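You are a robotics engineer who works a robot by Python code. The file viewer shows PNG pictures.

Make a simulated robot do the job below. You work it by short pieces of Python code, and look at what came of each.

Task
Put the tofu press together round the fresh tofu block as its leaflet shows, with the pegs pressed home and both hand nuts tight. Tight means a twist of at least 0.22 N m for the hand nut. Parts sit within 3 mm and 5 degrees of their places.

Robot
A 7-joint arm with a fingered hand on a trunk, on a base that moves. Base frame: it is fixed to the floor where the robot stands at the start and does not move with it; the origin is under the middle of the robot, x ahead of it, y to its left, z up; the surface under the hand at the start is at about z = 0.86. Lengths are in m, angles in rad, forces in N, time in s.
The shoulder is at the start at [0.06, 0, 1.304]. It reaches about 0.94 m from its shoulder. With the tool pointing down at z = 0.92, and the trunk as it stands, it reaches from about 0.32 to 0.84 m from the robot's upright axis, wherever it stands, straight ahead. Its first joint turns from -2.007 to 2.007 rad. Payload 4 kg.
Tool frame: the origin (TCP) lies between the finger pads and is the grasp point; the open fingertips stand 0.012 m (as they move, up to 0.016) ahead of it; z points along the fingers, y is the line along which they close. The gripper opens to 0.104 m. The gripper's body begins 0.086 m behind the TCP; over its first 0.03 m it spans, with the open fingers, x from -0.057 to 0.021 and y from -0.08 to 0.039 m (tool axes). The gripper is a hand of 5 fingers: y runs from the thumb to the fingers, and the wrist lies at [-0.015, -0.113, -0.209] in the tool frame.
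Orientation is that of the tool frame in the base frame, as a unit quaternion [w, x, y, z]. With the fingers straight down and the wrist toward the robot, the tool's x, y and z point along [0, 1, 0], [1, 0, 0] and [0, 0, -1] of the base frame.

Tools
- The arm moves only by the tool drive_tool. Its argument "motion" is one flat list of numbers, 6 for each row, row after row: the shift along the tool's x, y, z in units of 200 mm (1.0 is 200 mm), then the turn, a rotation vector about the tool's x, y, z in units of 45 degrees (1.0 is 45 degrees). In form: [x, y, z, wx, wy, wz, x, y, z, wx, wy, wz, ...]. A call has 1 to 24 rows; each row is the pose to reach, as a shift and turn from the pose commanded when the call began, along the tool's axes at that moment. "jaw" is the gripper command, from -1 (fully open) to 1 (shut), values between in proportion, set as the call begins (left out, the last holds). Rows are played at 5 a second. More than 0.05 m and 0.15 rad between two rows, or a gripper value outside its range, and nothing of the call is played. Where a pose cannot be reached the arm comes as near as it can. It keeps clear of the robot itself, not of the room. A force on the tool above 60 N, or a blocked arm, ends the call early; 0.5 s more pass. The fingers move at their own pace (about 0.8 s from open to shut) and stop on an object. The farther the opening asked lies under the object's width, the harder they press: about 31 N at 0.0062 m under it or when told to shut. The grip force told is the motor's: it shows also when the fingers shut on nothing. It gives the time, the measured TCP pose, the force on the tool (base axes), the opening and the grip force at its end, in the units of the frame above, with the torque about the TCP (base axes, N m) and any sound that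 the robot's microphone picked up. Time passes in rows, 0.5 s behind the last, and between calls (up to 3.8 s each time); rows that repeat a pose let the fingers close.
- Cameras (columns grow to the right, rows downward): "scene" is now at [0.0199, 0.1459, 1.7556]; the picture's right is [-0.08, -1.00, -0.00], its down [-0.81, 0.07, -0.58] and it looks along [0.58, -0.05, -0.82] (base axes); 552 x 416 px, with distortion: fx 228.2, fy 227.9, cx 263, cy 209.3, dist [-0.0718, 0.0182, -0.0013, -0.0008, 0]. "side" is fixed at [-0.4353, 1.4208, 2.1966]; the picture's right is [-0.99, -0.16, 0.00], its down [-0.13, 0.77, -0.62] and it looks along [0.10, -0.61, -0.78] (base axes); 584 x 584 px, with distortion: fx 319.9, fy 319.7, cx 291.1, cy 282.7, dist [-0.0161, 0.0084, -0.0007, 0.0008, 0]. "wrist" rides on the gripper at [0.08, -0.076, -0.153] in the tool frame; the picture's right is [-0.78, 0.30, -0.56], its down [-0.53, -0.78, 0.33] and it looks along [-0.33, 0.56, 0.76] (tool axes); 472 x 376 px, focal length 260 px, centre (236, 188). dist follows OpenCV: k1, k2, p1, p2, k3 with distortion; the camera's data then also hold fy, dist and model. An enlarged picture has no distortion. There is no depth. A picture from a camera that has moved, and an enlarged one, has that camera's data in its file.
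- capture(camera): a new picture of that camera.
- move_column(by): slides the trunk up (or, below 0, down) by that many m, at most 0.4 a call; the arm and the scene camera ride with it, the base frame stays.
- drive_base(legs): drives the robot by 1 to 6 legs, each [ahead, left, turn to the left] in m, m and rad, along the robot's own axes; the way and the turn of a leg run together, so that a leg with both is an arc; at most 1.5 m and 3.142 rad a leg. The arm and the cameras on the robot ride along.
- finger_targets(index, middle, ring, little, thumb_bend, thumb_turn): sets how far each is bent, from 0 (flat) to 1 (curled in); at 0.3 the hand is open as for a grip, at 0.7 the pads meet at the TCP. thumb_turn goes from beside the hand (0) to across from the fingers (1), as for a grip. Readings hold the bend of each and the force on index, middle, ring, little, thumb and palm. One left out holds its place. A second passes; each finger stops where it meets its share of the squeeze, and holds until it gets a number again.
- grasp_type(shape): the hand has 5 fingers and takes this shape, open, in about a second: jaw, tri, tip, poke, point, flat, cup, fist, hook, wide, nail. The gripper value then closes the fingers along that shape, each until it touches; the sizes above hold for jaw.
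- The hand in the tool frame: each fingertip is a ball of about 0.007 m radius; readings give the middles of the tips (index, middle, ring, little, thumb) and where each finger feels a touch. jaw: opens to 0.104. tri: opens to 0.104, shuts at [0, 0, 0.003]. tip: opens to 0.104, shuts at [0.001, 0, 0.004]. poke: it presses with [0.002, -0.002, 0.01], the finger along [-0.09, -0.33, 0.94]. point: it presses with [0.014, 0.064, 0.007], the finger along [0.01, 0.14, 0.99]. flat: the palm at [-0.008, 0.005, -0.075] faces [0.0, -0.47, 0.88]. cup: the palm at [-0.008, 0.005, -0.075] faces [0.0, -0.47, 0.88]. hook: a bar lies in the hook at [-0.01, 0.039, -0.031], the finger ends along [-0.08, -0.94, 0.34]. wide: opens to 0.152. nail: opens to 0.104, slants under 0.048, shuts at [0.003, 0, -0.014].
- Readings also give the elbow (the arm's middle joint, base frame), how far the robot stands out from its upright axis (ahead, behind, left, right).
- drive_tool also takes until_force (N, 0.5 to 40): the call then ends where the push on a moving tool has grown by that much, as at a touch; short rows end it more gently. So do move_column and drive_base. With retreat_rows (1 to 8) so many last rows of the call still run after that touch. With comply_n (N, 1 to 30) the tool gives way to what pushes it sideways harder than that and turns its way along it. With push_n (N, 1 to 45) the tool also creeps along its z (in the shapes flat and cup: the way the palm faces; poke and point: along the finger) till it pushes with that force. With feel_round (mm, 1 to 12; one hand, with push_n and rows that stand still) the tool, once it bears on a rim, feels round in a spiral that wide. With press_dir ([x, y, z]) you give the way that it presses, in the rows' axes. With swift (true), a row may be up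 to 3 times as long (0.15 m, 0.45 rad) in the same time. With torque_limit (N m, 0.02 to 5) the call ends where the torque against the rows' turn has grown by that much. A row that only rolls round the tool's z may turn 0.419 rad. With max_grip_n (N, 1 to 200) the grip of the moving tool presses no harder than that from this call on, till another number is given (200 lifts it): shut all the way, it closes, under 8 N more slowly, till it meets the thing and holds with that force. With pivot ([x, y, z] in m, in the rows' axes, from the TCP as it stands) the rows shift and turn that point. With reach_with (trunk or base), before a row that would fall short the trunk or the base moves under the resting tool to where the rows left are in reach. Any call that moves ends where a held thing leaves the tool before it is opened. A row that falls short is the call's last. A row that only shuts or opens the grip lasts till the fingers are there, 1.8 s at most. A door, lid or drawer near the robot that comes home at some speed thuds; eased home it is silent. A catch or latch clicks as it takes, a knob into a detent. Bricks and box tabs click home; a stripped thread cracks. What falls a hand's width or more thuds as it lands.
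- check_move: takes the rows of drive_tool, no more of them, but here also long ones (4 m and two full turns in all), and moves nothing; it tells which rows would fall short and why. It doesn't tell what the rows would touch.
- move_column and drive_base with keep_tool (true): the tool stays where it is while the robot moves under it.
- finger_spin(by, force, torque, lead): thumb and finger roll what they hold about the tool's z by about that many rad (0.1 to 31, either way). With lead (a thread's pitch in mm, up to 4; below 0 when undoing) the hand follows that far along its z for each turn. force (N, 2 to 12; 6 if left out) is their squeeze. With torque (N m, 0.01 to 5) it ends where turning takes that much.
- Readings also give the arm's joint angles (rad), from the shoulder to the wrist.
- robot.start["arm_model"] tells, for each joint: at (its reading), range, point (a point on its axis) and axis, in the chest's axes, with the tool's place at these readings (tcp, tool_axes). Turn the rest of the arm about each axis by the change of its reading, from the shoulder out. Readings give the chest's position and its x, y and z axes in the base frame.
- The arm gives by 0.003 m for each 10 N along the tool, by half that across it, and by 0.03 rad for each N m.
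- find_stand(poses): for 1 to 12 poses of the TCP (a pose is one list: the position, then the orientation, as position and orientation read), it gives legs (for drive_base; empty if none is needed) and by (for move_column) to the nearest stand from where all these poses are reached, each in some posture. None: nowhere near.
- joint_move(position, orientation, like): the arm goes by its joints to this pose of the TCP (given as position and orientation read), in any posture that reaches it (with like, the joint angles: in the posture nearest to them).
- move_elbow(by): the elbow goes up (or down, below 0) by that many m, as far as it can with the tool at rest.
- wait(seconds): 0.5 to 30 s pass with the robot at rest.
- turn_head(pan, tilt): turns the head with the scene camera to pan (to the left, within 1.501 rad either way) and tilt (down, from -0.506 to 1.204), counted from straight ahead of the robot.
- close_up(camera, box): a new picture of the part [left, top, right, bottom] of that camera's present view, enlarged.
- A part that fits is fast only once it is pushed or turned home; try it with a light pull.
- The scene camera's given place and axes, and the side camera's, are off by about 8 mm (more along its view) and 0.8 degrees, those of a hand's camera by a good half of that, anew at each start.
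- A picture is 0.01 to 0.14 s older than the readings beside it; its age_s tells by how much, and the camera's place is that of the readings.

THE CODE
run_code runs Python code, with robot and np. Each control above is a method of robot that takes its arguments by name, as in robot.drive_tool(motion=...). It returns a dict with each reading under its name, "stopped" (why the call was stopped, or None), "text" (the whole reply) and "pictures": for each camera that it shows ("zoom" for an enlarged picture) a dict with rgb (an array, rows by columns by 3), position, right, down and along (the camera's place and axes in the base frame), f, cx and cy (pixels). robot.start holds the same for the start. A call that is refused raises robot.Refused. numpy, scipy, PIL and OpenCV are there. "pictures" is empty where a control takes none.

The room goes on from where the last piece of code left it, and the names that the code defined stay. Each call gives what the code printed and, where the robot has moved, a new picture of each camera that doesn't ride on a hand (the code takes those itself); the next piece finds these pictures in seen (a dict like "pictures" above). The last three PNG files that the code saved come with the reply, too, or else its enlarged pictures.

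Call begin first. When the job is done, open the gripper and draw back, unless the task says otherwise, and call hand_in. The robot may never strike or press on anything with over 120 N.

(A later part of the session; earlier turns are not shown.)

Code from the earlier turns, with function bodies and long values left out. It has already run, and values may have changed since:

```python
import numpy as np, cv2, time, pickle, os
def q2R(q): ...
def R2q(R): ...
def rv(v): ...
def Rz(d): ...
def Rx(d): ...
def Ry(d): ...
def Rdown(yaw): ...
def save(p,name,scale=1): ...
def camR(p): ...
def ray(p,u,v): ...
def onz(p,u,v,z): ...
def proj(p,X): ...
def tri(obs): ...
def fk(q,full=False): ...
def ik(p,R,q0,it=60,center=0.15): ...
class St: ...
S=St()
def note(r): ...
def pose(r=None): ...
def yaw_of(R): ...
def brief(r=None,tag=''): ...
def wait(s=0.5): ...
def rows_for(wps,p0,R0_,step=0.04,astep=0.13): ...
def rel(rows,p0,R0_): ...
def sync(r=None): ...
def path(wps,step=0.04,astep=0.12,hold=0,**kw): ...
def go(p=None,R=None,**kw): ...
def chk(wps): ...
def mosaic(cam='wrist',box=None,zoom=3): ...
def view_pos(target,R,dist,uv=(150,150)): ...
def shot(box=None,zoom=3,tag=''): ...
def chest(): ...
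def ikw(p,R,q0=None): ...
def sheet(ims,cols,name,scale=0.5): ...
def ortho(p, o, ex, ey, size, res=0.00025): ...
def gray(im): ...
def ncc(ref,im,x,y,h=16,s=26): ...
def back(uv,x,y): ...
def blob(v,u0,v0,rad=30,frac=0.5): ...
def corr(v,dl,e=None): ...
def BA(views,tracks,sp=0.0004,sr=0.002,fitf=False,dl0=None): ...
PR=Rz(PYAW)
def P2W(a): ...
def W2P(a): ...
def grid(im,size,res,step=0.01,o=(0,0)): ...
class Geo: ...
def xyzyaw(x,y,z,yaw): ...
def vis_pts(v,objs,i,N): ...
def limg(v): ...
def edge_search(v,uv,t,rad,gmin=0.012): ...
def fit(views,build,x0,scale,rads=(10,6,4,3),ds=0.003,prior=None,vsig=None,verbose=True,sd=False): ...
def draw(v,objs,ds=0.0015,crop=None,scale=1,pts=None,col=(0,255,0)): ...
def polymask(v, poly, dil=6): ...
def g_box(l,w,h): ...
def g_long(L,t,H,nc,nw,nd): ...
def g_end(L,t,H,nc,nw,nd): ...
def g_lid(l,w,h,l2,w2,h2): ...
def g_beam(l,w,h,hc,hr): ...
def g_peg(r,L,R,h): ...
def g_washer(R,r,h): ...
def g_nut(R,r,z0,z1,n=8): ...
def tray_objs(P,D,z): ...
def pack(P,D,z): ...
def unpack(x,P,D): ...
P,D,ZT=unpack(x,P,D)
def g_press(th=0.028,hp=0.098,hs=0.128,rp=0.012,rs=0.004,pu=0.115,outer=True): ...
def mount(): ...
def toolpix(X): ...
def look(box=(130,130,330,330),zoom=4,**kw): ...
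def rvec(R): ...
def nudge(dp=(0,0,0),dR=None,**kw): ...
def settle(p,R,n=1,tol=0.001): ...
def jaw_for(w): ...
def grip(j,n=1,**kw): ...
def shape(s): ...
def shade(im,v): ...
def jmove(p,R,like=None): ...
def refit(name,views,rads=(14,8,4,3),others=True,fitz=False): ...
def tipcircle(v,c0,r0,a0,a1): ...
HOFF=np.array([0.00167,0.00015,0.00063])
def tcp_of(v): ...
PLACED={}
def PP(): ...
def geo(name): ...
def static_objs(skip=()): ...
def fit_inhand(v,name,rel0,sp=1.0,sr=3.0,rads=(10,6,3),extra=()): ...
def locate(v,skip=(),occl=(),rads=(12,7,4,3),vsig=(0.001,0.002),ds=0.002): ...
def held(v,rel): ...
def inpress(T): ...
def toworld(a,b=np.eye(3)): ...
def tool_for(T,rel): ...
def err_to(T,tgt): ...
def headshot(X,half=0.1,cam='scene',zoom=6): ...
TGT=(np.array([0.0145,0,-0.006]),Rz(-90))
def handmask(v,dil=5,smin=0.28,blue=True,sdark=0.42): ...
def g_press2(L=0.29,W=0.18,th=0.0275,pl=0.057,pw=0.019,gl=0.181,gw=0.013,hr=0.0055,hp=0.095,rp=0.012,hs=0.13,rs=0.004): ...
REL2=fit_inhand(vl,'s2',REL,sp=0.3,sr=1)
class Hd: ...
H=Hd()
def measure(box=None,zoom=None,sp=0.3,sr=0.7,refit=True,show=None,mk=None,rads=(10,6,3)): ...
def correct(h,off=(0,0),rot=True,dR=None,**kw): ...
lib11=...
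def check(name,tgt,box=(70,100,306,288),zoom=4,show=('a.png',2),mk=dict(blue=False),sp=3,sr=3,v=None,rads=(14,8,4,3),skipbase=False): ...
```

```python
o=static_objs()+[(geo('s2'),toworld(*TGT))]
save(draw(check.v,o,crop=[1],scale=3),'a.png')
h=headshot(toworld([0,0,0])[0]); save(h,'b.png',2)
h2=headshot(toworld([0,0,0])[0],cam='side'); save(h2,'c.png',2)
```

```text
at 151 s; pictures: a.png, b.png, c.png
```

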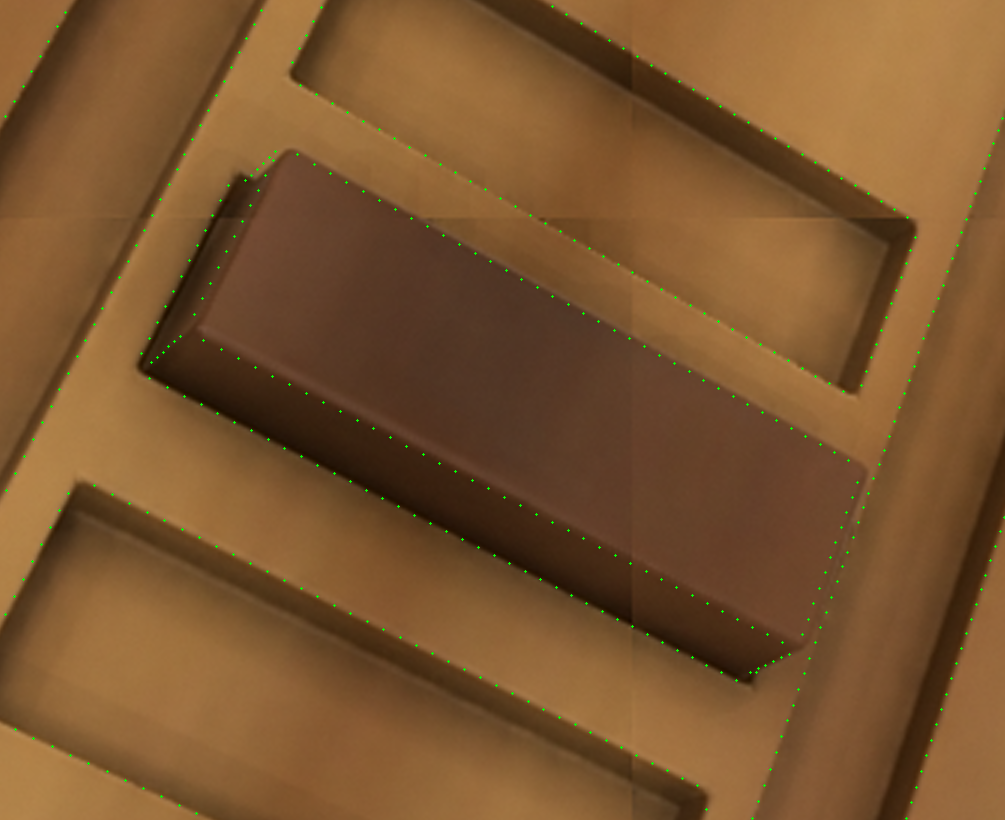

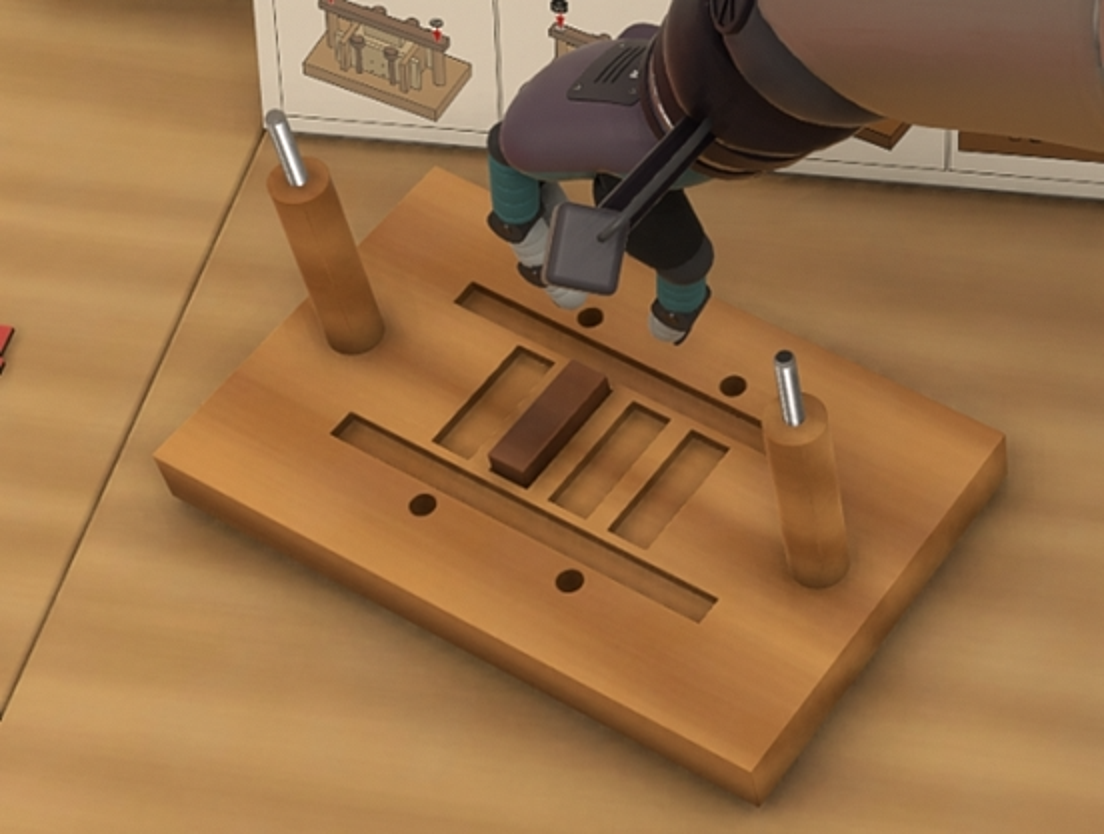

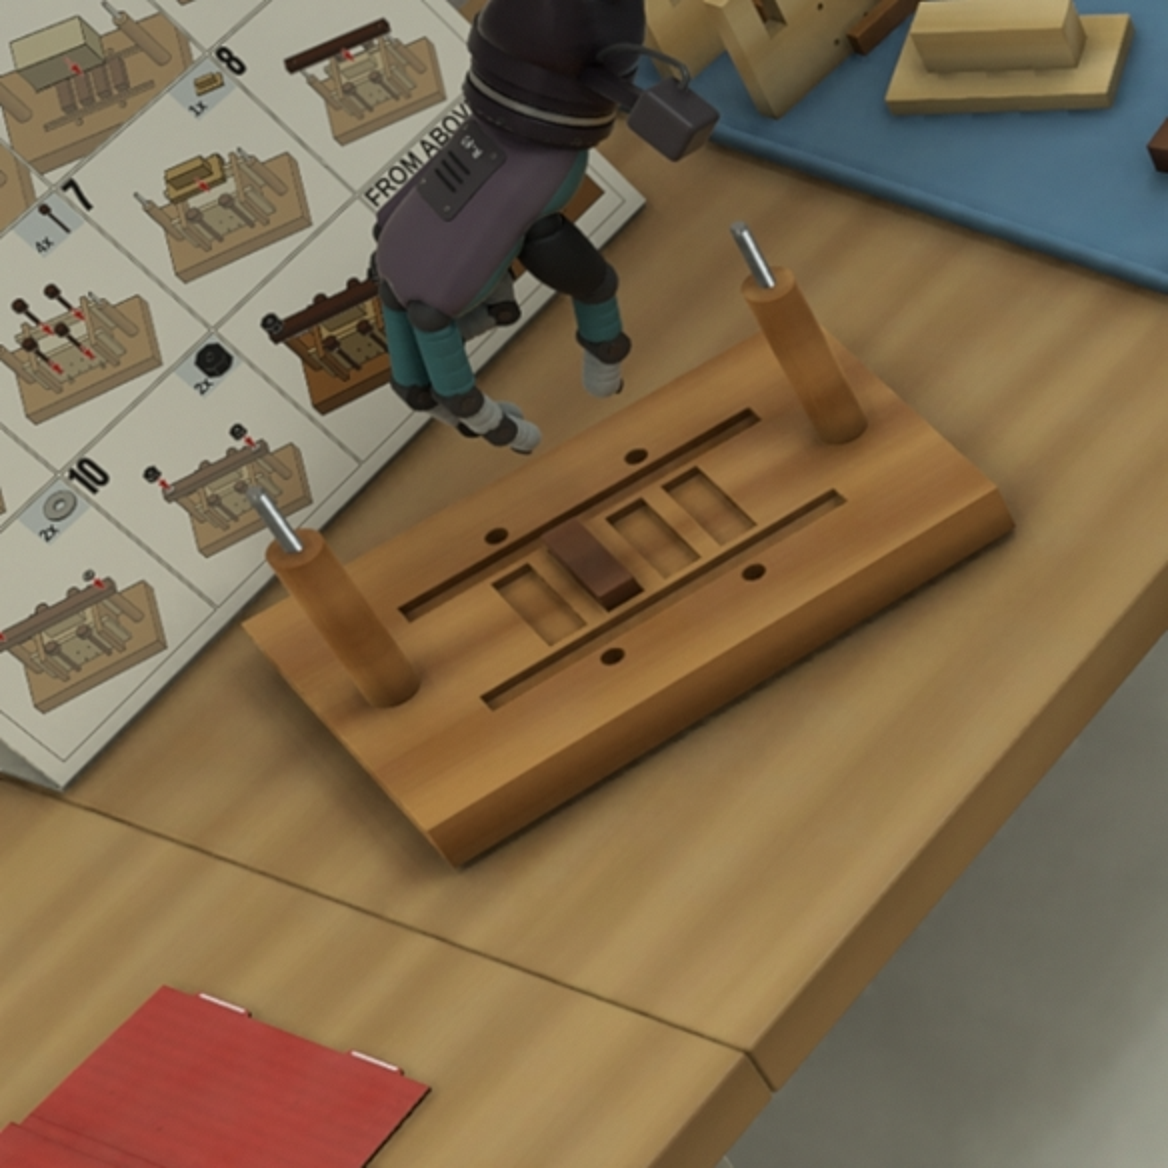

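```python
PLACED['s2']=TGT; P.pop('s2')
lib12=r'''
ZSAFE=1.09
def travel(p,R,z=ZSAFE,step=0.035):
    wp=[]
    if S.cp[2]<z-0.002: wp.append(([S.cp[0],S.cp[1],z],S.cR))
    wp.append(([p[0],p[1],max(z,p[2])],R))
    r=path(wp,step=step,astep=0.1)
    if r['stopped']: brief(); raise RuntimeError('stopped')
    settle([p[0],p[1],max(z,p[2])],R,tol=0.003)
    return r
def hover_fit(name,box=(118,140,354,328),zoom=4,rads=(14,8,4,3),mk={},show='a.png'):
    v=look(box,zoom,**mk); x=refit(name,[v],rads=rads); t,Rt=tcp_of(v)
    H.v=v; H.x=x
    if show: save(draw(v,tray_objs({**P,name:x[:3]},D,ZT),pts=t+(np.array(S.last['fingertips'])-HOFF*0)@Rt.T),show)
    print('  part in tool frame',(Rt.T@(np.array([x[0],x[1],ZT])-t)*1000).round(1),'tips',np.array(S.last['fingertips'])[[0,1,4]].round(4).tolist())
    return x
def aim(x,dyaw,z,off=(0,0),tilt=None,**kw):
    # put the TCP at the part's middle + off (tool x, y), at height z
    R=Rdown(x[2]+dyaw); p=np.array([x[0],x[1],z])+R@[off[0],off[1],0]
    if tilt is not None: R=R@tilt
    t,Rt=tcp_of(H.v); kw.setdefault('step',0.004); kw.setdefault('hold',1)
    return nudge(p-t,R@Rt.T,**kw)
'''
open('/workdir/lib12.py','w').write(lib12); exec(lib12)
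r=go([S.cp[0],S.cp[1],1.09]); shape('tip'); grip(jaw_for(0.064),3)
pk=np.array([*P['s1'][:2],0.8815]); Rk=Rdown(P['s1'][2])
travel(pk,Rk); print(S.last['joint angles'])
r=go(pk+[0,0,0.035],Rk,step=0.02,hold=1); brief(); print(r['joint angles'])
x=hover_fit('s1')
```

```text
[-0.237, 0.483, -0.066, 2.194, 0.429, -0.183, -0.271]
 p [0.4932 0.1227 0.9154] yaw -0.16 z [-0.0014  0.0042 -1.    ] F [0.0, -1.0, -0.6] T [-0.01, 0.0, 0.01] open 0.0628 gf 0.1 ff [0.0, 0.0, 0.0, 0.1, 0.1, 0.0] stop None 
[-0.066, 1.063, 0.115, 2.058, 0.253, -0.641, -0.166]
  fit: n 57 median px 0.07 in 1px 0.88
  refit s1 [0.4976 0.1247 0.0906 0.8661] shift mm [-0.4  0.7] sd [0.0715 0.0413 0.1439 0.02  ]
  part in tool frame [-0.6  4.  48.5] tips [[0.0005, 0.0393, 0.0034], [-0.0087, -0.003, -0.0475], [0.0001, -0.0397, 0.004]]
at 160 s; pictures: scene, side, a.png
```

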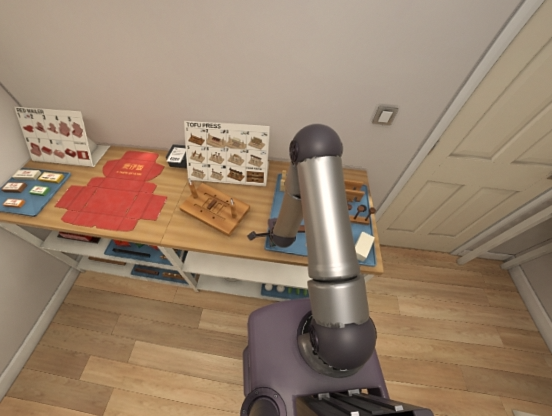

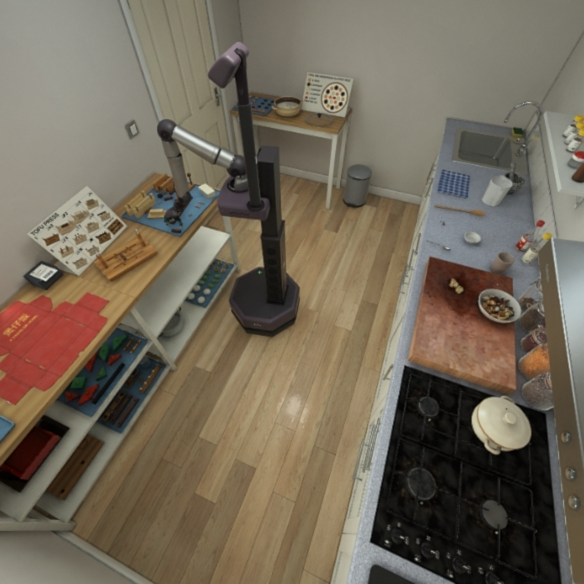

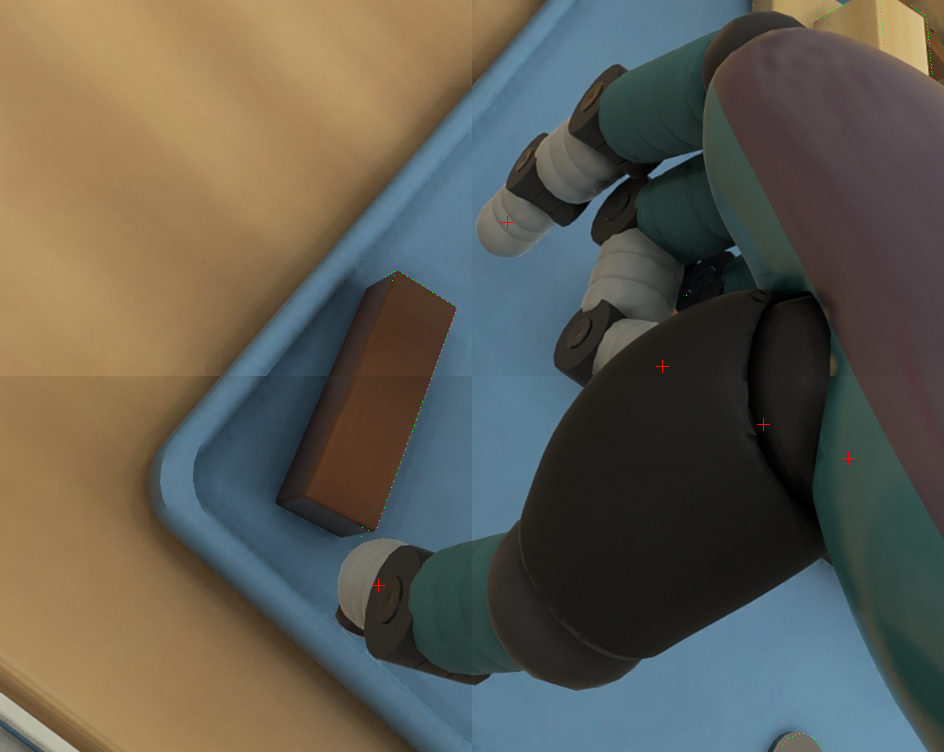

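```python
TM=dict(sdark=0.12,smin=0.2)
aim(x,0,0.896,off=(0,0.0015)); brief()
x=hover_fit('s1',mk=TM)
r=aim(x,0,0.8815,off=(0,0.0015),step=0.002,until_force=3); brief()
x=hover_fit('s1',mk=TM,show='b.png')
```

```text
p [0.501  0.1231 0.8963] yaw 0.32 z [ 0.0042  0.0014 -1.    ] F [-0.8, 0.2, -0.4] T [0.02, -0.02, 0.02] open 0.0628 gf 0.0 ff [0.0, 0.0, 0.0, 0.0, 0.0, 0.1] stop None 
  fit: n 161 median px 0.85 in 1px 0.58
  refit s1 [0.4993 0.1233 0.4064 0.866 ] shift mm [ 1.2 -0.7] sd [0.0522 0.0369 0.1132 0.02  ]
  part in tool frame [-0.  -3.5 30.1] tips [[0.0005, 0.0393, 0.0034], [-0.0087, -0.003, -0.0475], [0.0001, -0.0397, 0.004]]
 p [0.4983 0.1226 0.8853] yaw 0.32 z [-0.0042  0.0014 -1.    ] F [0.7, 0.8, 0.9] T [-0.03, -0.02, -0.03] open 0.0634 gf 0.1 ff [0.0, 0.0, 0.1, 0.0, 0.1, 0.1] stop stopped in row 9: the force on the tool changed by as much as was asked; the commanded pose now lies on the row's line, as far along as the tool got 
  fit: n 162 median px 0.97 in 1px 0.51
  refit s1 [0.4977 0.1252 0.1826 0.866 ] shift mm [-0.3  1.2] sd [0.05   0.0349 0.1028 0.02  ]
  part in tool frame [-0.4 -1.7 17.6] tips [[0.0005, 0.0393, 0.0034], [-0.0087, -0.003, -0.0475], [0.0001, -0.0397, 0.004]]
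at 164 s; pictures: scene, side, a.png, b.png
```

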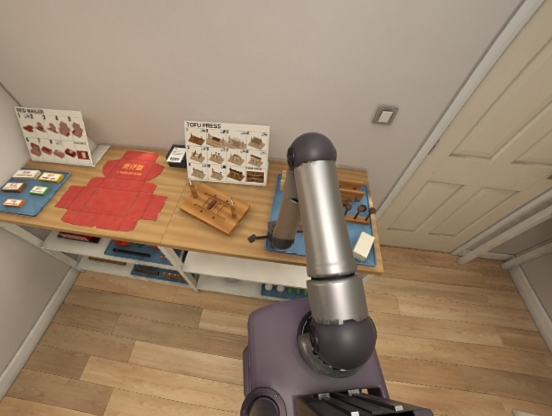

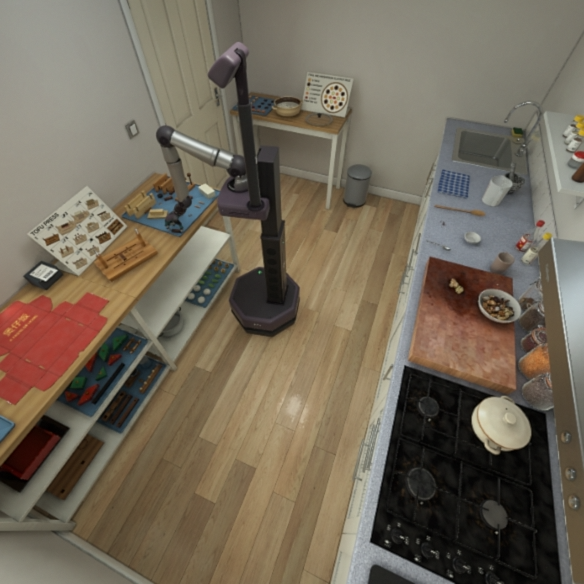

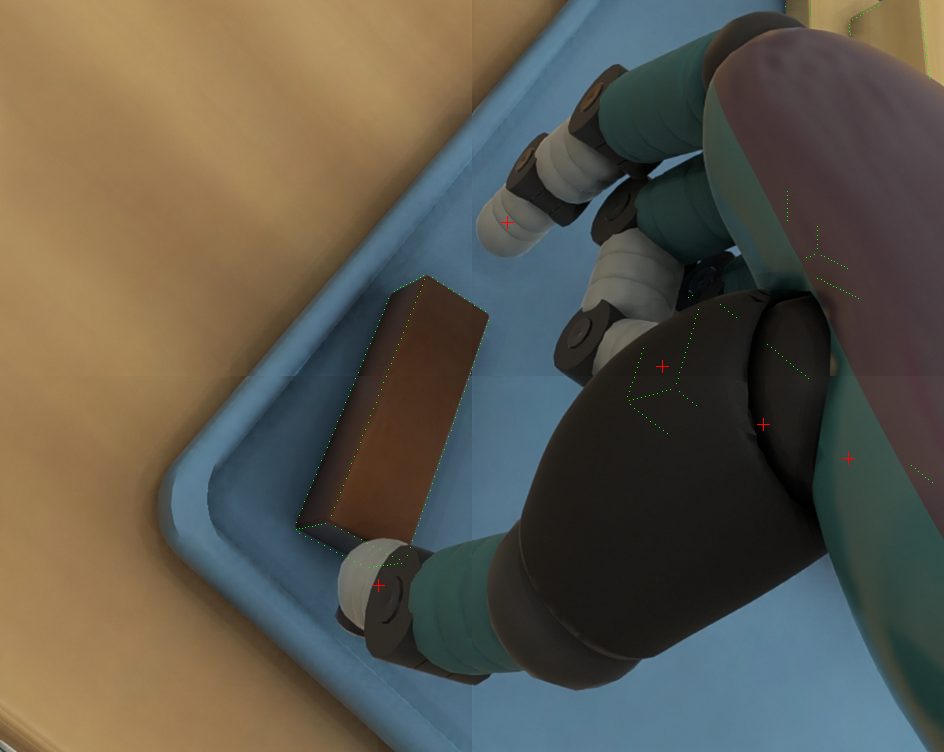

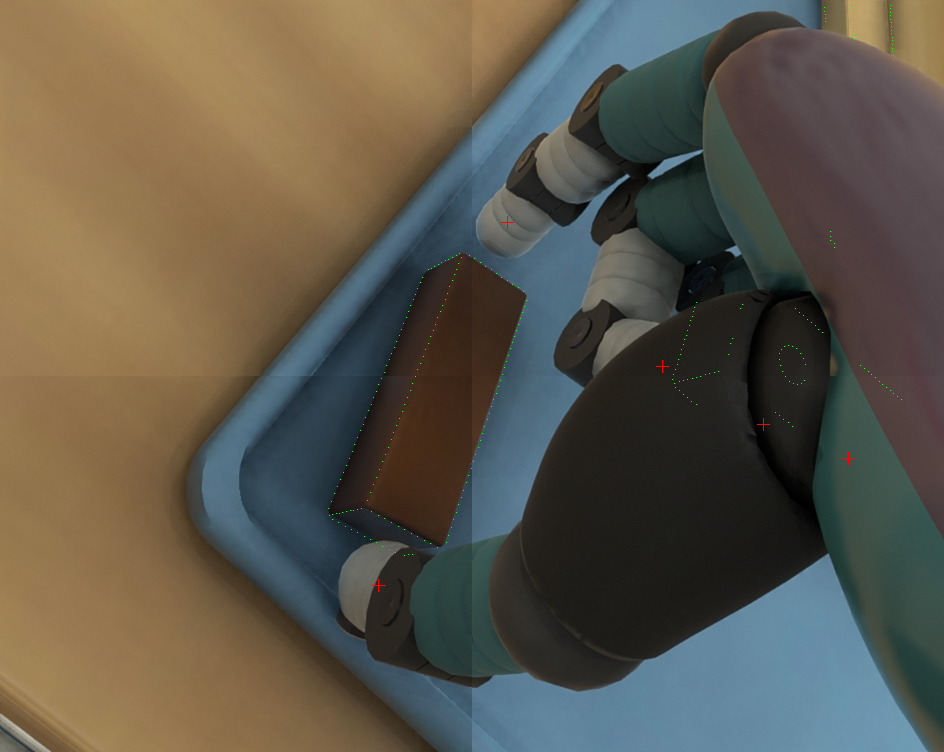

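```python
r=nudge([0,0,0.0003]); r=grip(jaw_for(0.045),8,max_grip_n=6); brief(); print(r['fingertips'])
r=path([(S.cp+[0.002,-0.003,0.003],S.cR),(S.cp+[0.008,-0.02,0.003],S.cR)],step=0.004); brief()
r=nudge([0,0,-0.005],step=0.001,until_force=1.5); brief()
r=grip(jaw_for(0.066),5); brief()
P['s1']=P['s1']+[0.008,-0.02,0]
x=hover_fit('s1',mk=TM,rads=(20,10,5,3))
```

```text
p [0.4983 0.1226 0.8855] yaw 0.40 z [-0.0014  0.0014 -1.    ] F [0.03, 0.31, 0.32] T [0.01, -0.01, 0.0] open 0.0508 gf 5.8 ff [5.5, 0.1, 0.1, 0.1, 5.1, 0.0] stop None 
[[-0.0002, 0.0315, 0.0036], [-0.0089, -0.0016, -0.0582], [-0.0251, -0.0049, -0.0649], [-0.0365, -0.0061, -0.0707], [0.0001, -0.0336, 0.0029]]
 p [0.5075 0.1043 0.8882] yaw 0.32 z [-0.0042  0.0014 -1.    ] F [0.1, -0.1, 0.2] T [0.02, 0.01, 0.03] open 0.0412 gf 1.2 ff [0.0, 0.0, 0.0, 0.0, 0.2, 0.1] stop None 
 p [0.5074 0.104  0.8884] yaw 0.49 z [-0.0028  0.0028 -1.    ] F [0.8, 0.3, -0.6] T [-0.01, 0.02, -0.03] open 0.0435 gf 0.1 ff [0.1, 0.0, 0.0, 0.0, 0.0, 0.0] stop stopped in row 2: the held thing left the tool; the commanded pose is now the measured one 
 p [0.5073 0.104  0.8884] yaw 0.49 z [-0.0028  0.0028 -1.    ] F [-0.06, 0.09, -0.01] T [0.01, 0.02, 0.0] open 0.0686 gf 0.1 ff [0.0, 0.1, 0.1, 0.0, 0.0, 0.0] stop None 
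  fit: n 50 median px 0.07 in 1px 0.90
  refit s1 [ 0.509   0.1018 -0.4329  0.8661] shift mm [ 3.  -2.2] sd [0.1257 0.0384 0.1403 0.02  ]
  part in tool frame [-2.6  0.8 23. ] tips [[-0.0006, 0.0404, 0.0035], [-0.0087, -0.004, -0.0465], [0.0008, -0.041, 0.0031]]
at 171 s; pictures: scene, side, a.png
```

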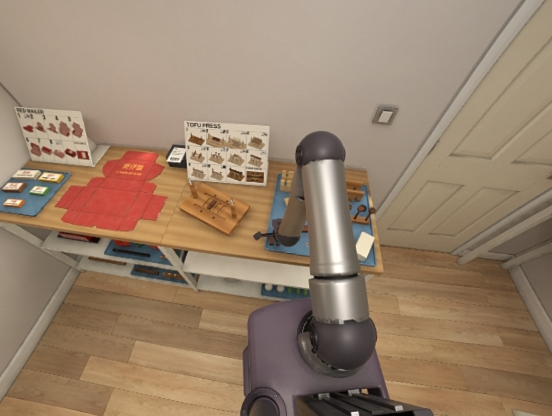

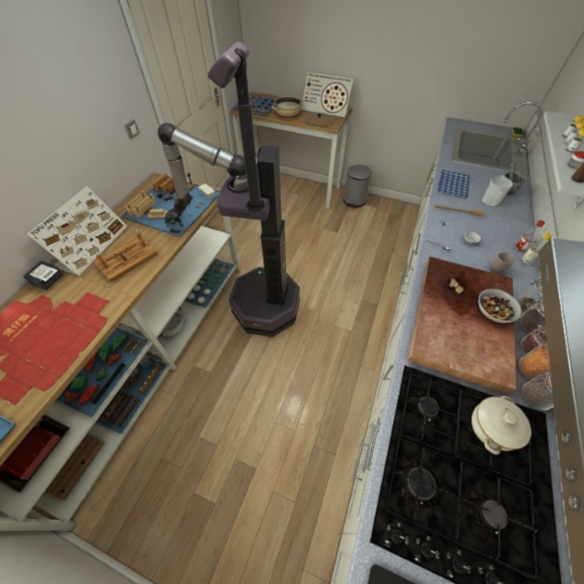

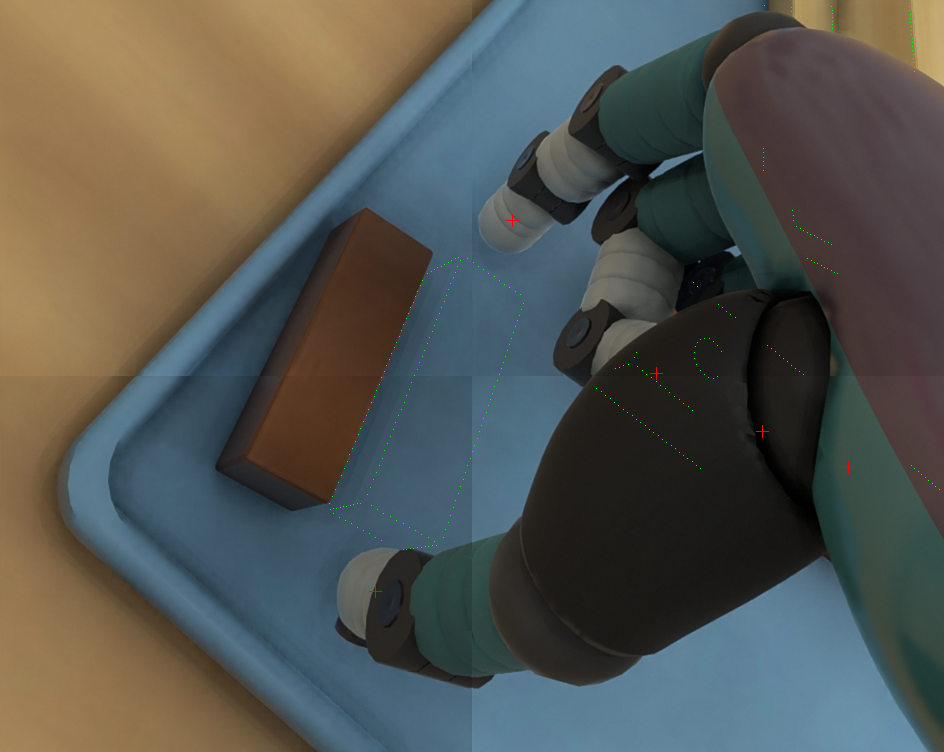

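```python
v=H.v
a=onz(v,362,208,0.8815); b=onz(v,433,252,0.8815); c=onz(v,328,503,0.8815); print(a,b,c)
P['s1']=np.array([*((a+c)/2)[:2],np.degrees(np.arctan2(*(b-c)[1::-1]))]); x=refit('s1',[v],fitz=True); x=refit('s1',[v]); P['s1']=x[:3]
aim(x,0,0.896); x=hover_fit('s1',mk=TM)
print(D['slat'])
```

```text
[0.5329 0.1346 0.8815] [0.5335 0.1167 0.8815] [0.478  0.1173 0.8815]
  fit: n 172 median px 0.24 in 1px 0.80
  refit s1 [ 0.506   0.1256 -0.5309  0.866 ] shift mm [ 0.5 -0.3] sd [0.0916 0.0749 0.0828 0.2107]
  fit: n 172 median px 0.20 in 1px 0.79
  refit s1 [ 0.5059  0.1256 -0.5304  0.8661] shift mm [ 0.5 -0.3] sd [0.0401 0.0242 0.0815 0.0199]
  fit: n 166 median px 0.71 in 1px 0.73
  refit s1 [ 0.5053  0.1267 -0.3113  0.8661] shift mm [-0.7  1.1] sd [0.0438 0.035  0.1124 0.0199]
  part in tool frame [ 0.  -1.1 27.7] tips [[-0.0006, 0.0404, 0.0035], [-0.0087, -0.004, -0.0465], [0.0008, -0.041, 0.0031]]
[0.0556 0.0176 0.0154]
at 172 s; pictures: scene, side, a.png
```

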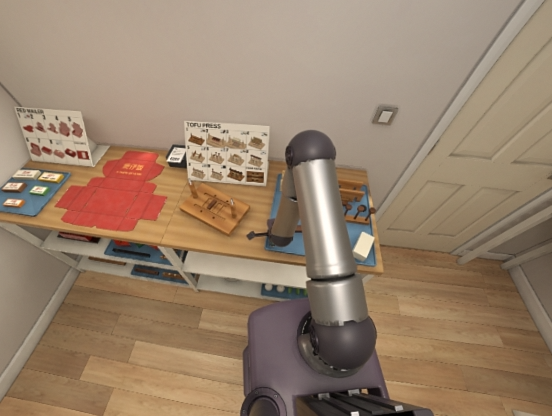

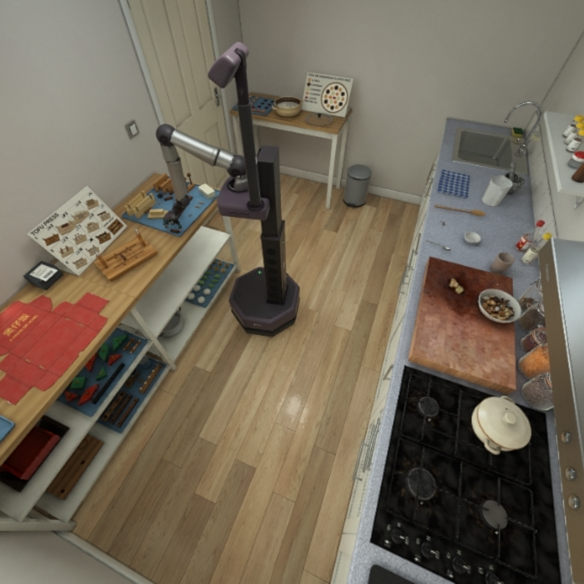

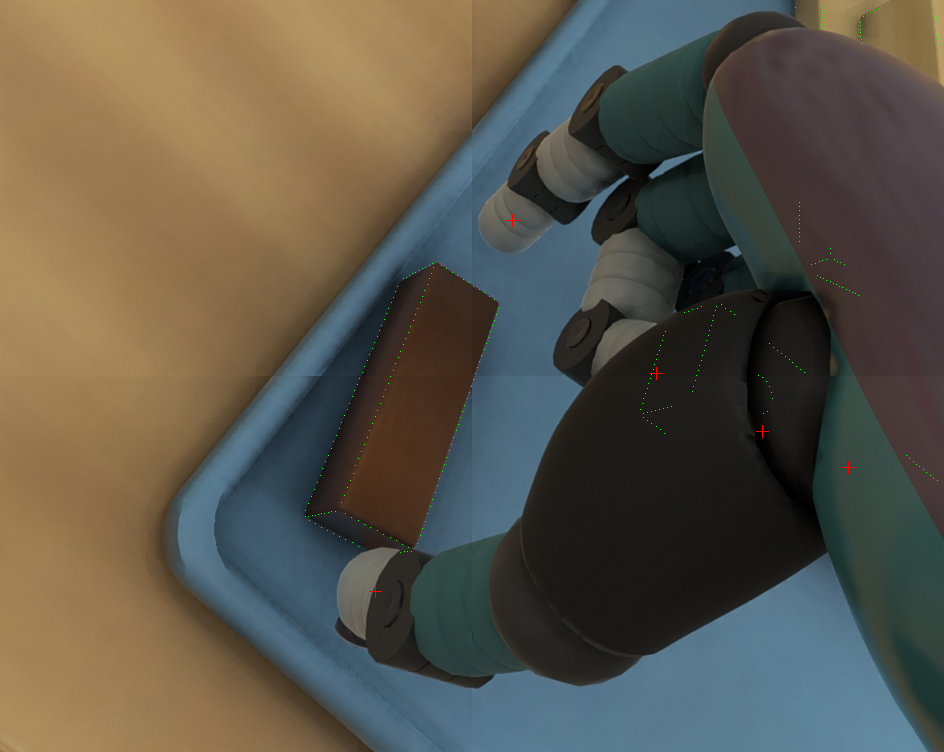

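```python
def hover_fit(name,box=(118,140,354,328),zoom=4,rads=(14,8,4,3),mk=None,show='a.png'):
    v=look(box,zoom,**(mk or TM)); x=refit(name,[v],rads=rads,fitz=True); t,Rt=tcp_of(v)
    H.v=v; H.x=x
    if show:
        o=tray_objs({name:x[:3]},D,x[3]); save(draw(v,o,pts=t+np.array(S.last['fingertips'])[[0,1,4]]@Rt.T),show)
    print('  part in tool frame',(Rt.T@(np.array([x[0],x[1],x[3]])-t)*1000).round(1),'tips',np.array(S.last['fingertips'])[[0,1,4]].round(4).tolist())
    return x
def aim(x,dyaw,h,off=(0,0),tilt=None,**kw):
    # put the TCP h above the part's foot, at its middle + off (tool x, y)
    R=Rdown(x[2]+dyaw); p=np.array([x[0],x[1],x[3]+h])+R@[off[0],off[1],0]
    if tilt is not None: R=R@tilt
    t,Rt=tcp_of(H.v); kw.setdefault('step',0.004); kw.setdefault('hold',1)
    return nudge(p-t,R@Rt.T,**kw)
print([onz(H.v,*uv,0.873) for uv in [(350,268),(440,165),(520,75)]])
x=refit('s1',[H.v],fitz=True)
grip(jaw_for(0.062),3)
r=aim(x,0,0.0135,off=(-0.001,0),step=0.002,until_force=3); brief()
x=hover_fit('s1')
```

```text
[array([0.5255, 0.1494, 0.873 ]), array([0.5605, 0.1395, 0.873 ]), array([0.5978, 0.1286, 0.873 ])]
  fit: n 166 median px 0.36 in 1px 0.64
  refit s1 [ 0.5056  0.1263 -0.3515  0.865 ] shift mm [-0.3  0.7] sd [0.1095 0.1277 0.0965 0.2874]
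 p [0.5038 0.1237 0.8811] yaw -0.65 z [ 0.0014 -0.0014 -1.    ] F [0.3, 0.4, 0.2] T [0.0, -0.01, 0.02] open 0.0622 gf 0.1 ff [0.0, 0.0, 0.1, 0.1, 0.1, 0.1] stop None 
  fit: n 162 median px 0.28 in 1px 0.72
  refit s1 [ 0.5046  0.1261 -0.4506  0.8645] shift mm [-1.3  0.5] sd [0.1049 0.1279 0.0944 0.2644]
  part in tool frame [ 0.7  1.8 16.3] tips [[-0.0002, 0.038, 0.0037], [-0.0087, -0.004, -0.0465], [-0.0004, -0.0393, 0.0024]]
at 175 s; pictures: scene, side, a.png
```

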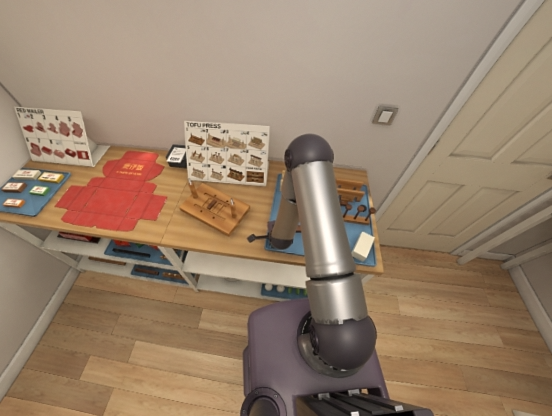

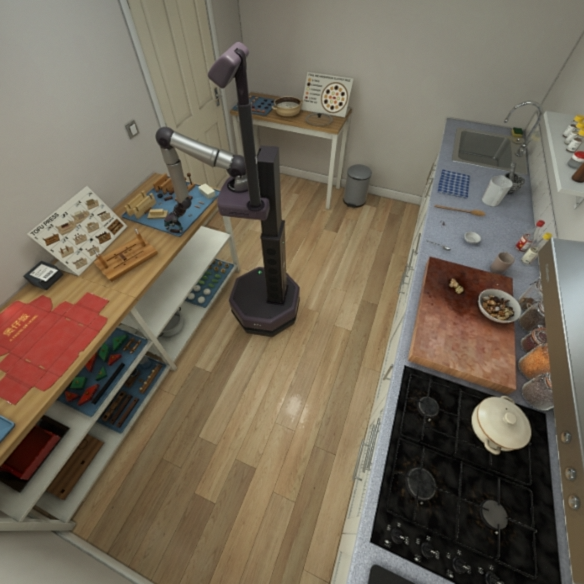

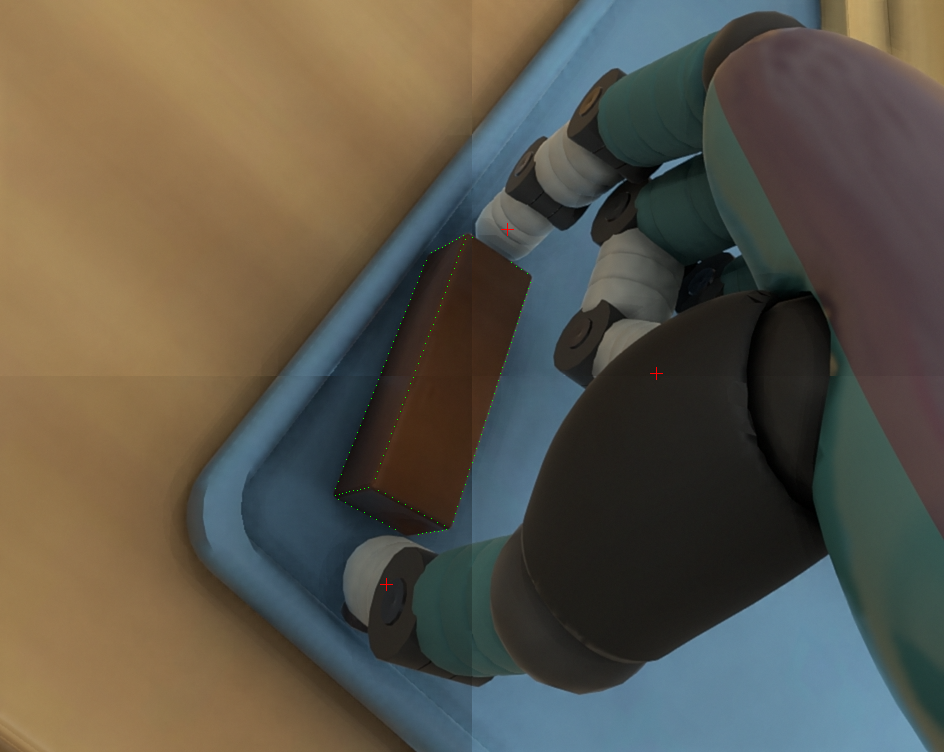

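```python
r=aim(x,0,0.0137,off=(0,0.0005),step=0.001,until_force=3); brief()
x=hover_fit('s1')
t,Rt=tcp_of(H.v); hh=t[2]-x[3]
if hh<0.0148:
    r=grip(1,8,max_grip_n=12); brief(); print(r['fingertips'])
    x=hover_fit('s1',show='b.png'); t,Rt=tcp_of(H.v); rel0=(Rt.T@(np.array([x[0],x[1],x[3]])-t),Rt.T@Rz(x[2]))
    r=nudge([0,0,0.02],step=0.004,hold=3); brief()
    v=look((118,140,354,328),4,**TM); REL=fit_inhand(v,'s1',rel0,sp=0.5,sr=5); print(REL)
    save(draw(v,[(geo('s1'),held(v,REL))],crop=[0],scale=2.5),'c.png')
```

```text
p [0.5066 0.1247 0.8777] yaw -0.16 z [ 0.0014  0.0071 -1.    ] F [-0.2, 0.0, 0.4] T [-0.01, -0.06, -0.03] open 0.0622 gf 0.1 ff [0.6, 0.0, 0.1, 0.0, 0.1, 0.0] stop None 
  fit: n 159 median px 0.30 in 1px 0.70
  refit s1 [ 0.5054  0.127  -0.3973  0.8641] shift mm [-0.5  1.4] sd [0.1112 0.1102 0.094  0.2249]
  part in tool frame [ 0.1 -1.  12.7] tips [[-0.0002, 0.038, 0.0037], [-0.0087, -0.004, -0.0465], [-0.0004, -0.0393, 0.0024]]
 p [0.5066 0.1244 0.8776] yaw -0.16 z [ 0.0014  0.0042 -1.    ] F [0.12, 0.04, 1.57] T [-0.01, -0.03, -0.03] open 0.0504 gf 12.7 ff [13.0, 0.0, 0.0, 0.1, 12.2, 0.0] stop None 
[[0.0, 0.0325, 0.0047], [-0.0093, -0.0036, -0.058], [-0.025, -0.0054, -0.0639], [-0.0351, -0.0063, -0.0696], [-0.0004, -0.033, 0.0029]]
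  fit: n 137 median px 0.21 in 1px 0.64
  refit s1 [ 0.5076  0.1268 -0.3917  0.8642] shift mm [1.7 1.2] sd [0.1342 0.1341 0.0968 0.2802]
  part in tool frame [ 0.2  1.2 12.5] tips [[0.0, 0.0325, 0.0047], [-0.0093, -0.0036, -0.058], [-0.0004, -0.033, 0.0029]]
 p [0.5046 0.1252 0.8976] yaw -0.16 z [ 0.0014  0.0042 -1.    ] F [-0.15, 0.01, -0.1] T [0.0, 0.0, 0.01] open 0.0507 gf 12.1 ff [11.7, 0.0, 0.1, 0.1, 11.7, 0.1] stop None 
  fit: n 200 median px 0.10 in 1px 0.85
  in hand change mm [-0.15  0.18  0.48] deg [-0.73  0.13  0.09] sd [0.14 0.1  0.24 0.24 0.25 0.12]
(array([0.0003, 0.0011, 0.012 ]), array([[-0.0029,  0.9998,  0.0188],
       [ 1.    ,  0.0028,  0.0044],
       [ 0.0044,  0.0188, -0.9998]]))
at 180 s; pictures: scene, side, a.png, b.png, c.png
```

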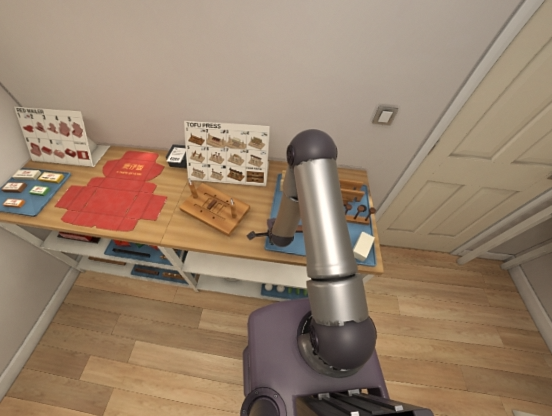

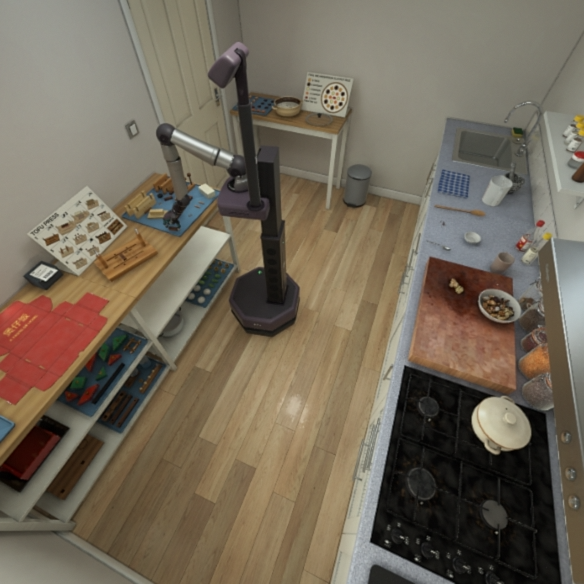

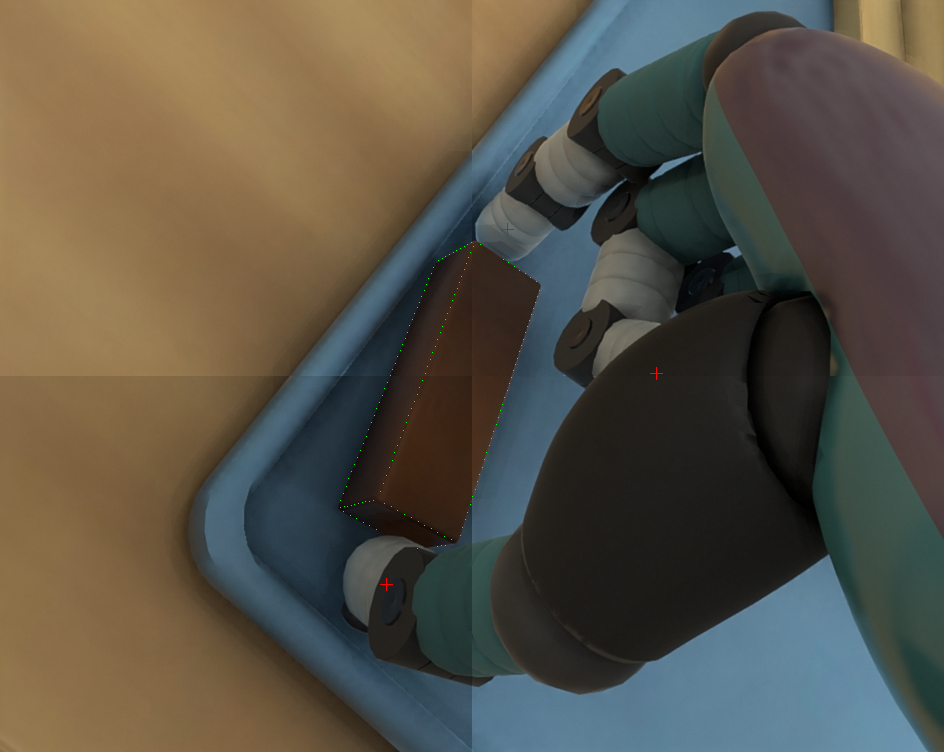

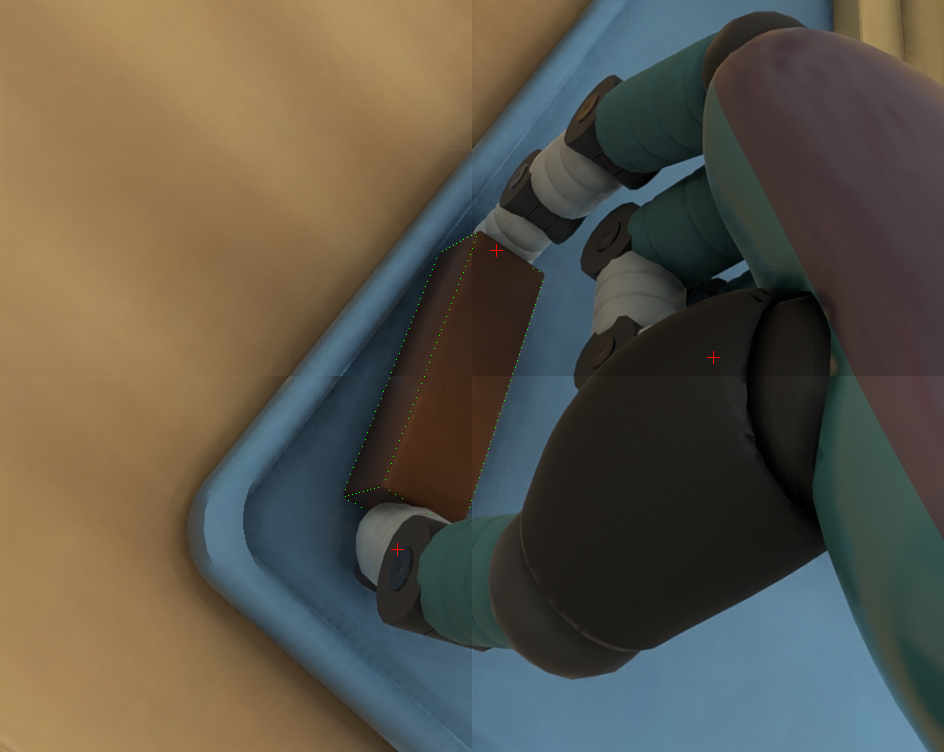

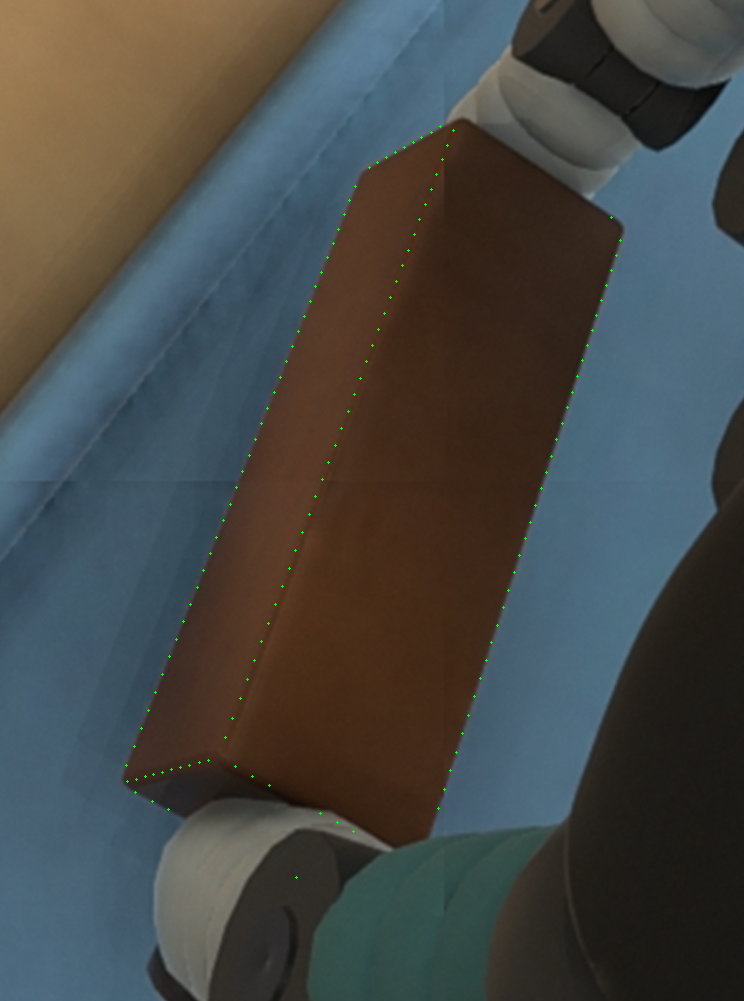

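```python
r=nudge([-0.004,-0.022,-0.012],step=0.006); r=nudge([0,0,-0.011],step=0.001,until_force=2); brief()
r=grip(jaw_for(0.063),4); 
r=nudge([0,0,0.0025],step=0.001,hold=1); brief()
P['s1']=np.array([*(pose()[0][:2]+[0.001,0.001]),-0.3])
x=hover_fit('s1'); P['s1']=x[:3]
```

```text
p [0.503  0.1018 0.8782] yaw -0.16 z [ 0.0028  0.0085 -1.    ] F [-0.5, 0.5, -0.2] T [0.01, 0.03, 0.0] open 0.0507 gf 11.9 ff [11.7, 0.0, 0.0, 0.1, 11.8, 0.0] stop stopped in row 11: the force on the tool changed by as much as was asked; the commanded pose now lies on the row's line, as far along as the tool got 
 p [0.5015 0.1016 0.8792] yaw -0.16 z [ 0.0028  0.0057 -1.    ] F [0.3, -0.4, -0.6] T [0.02, 0.01, 0.02] open 0.0643 gf 0.0 ff [0.0, 0.1, 0.0, 0.1, 0.0, 0.0] stop None 
  fit: n 169 median px 0.24 in 1px 0.59
  refit s1 [ 0.504   0.104  -0.0032  0.8647] shift mm [1.5 1.4] sd [0.1113 0.1198 0.0912 0.255 ]
  part in tool frame [ 0.5  0.7 14.4] tips [[0.0001, 0.0393, 0.0044], [-0.0093, -0.0036, -0.0468], [0.0001, -0.0402, 0.0029]]
at 187 s; pictures: scene, side, a.png
```

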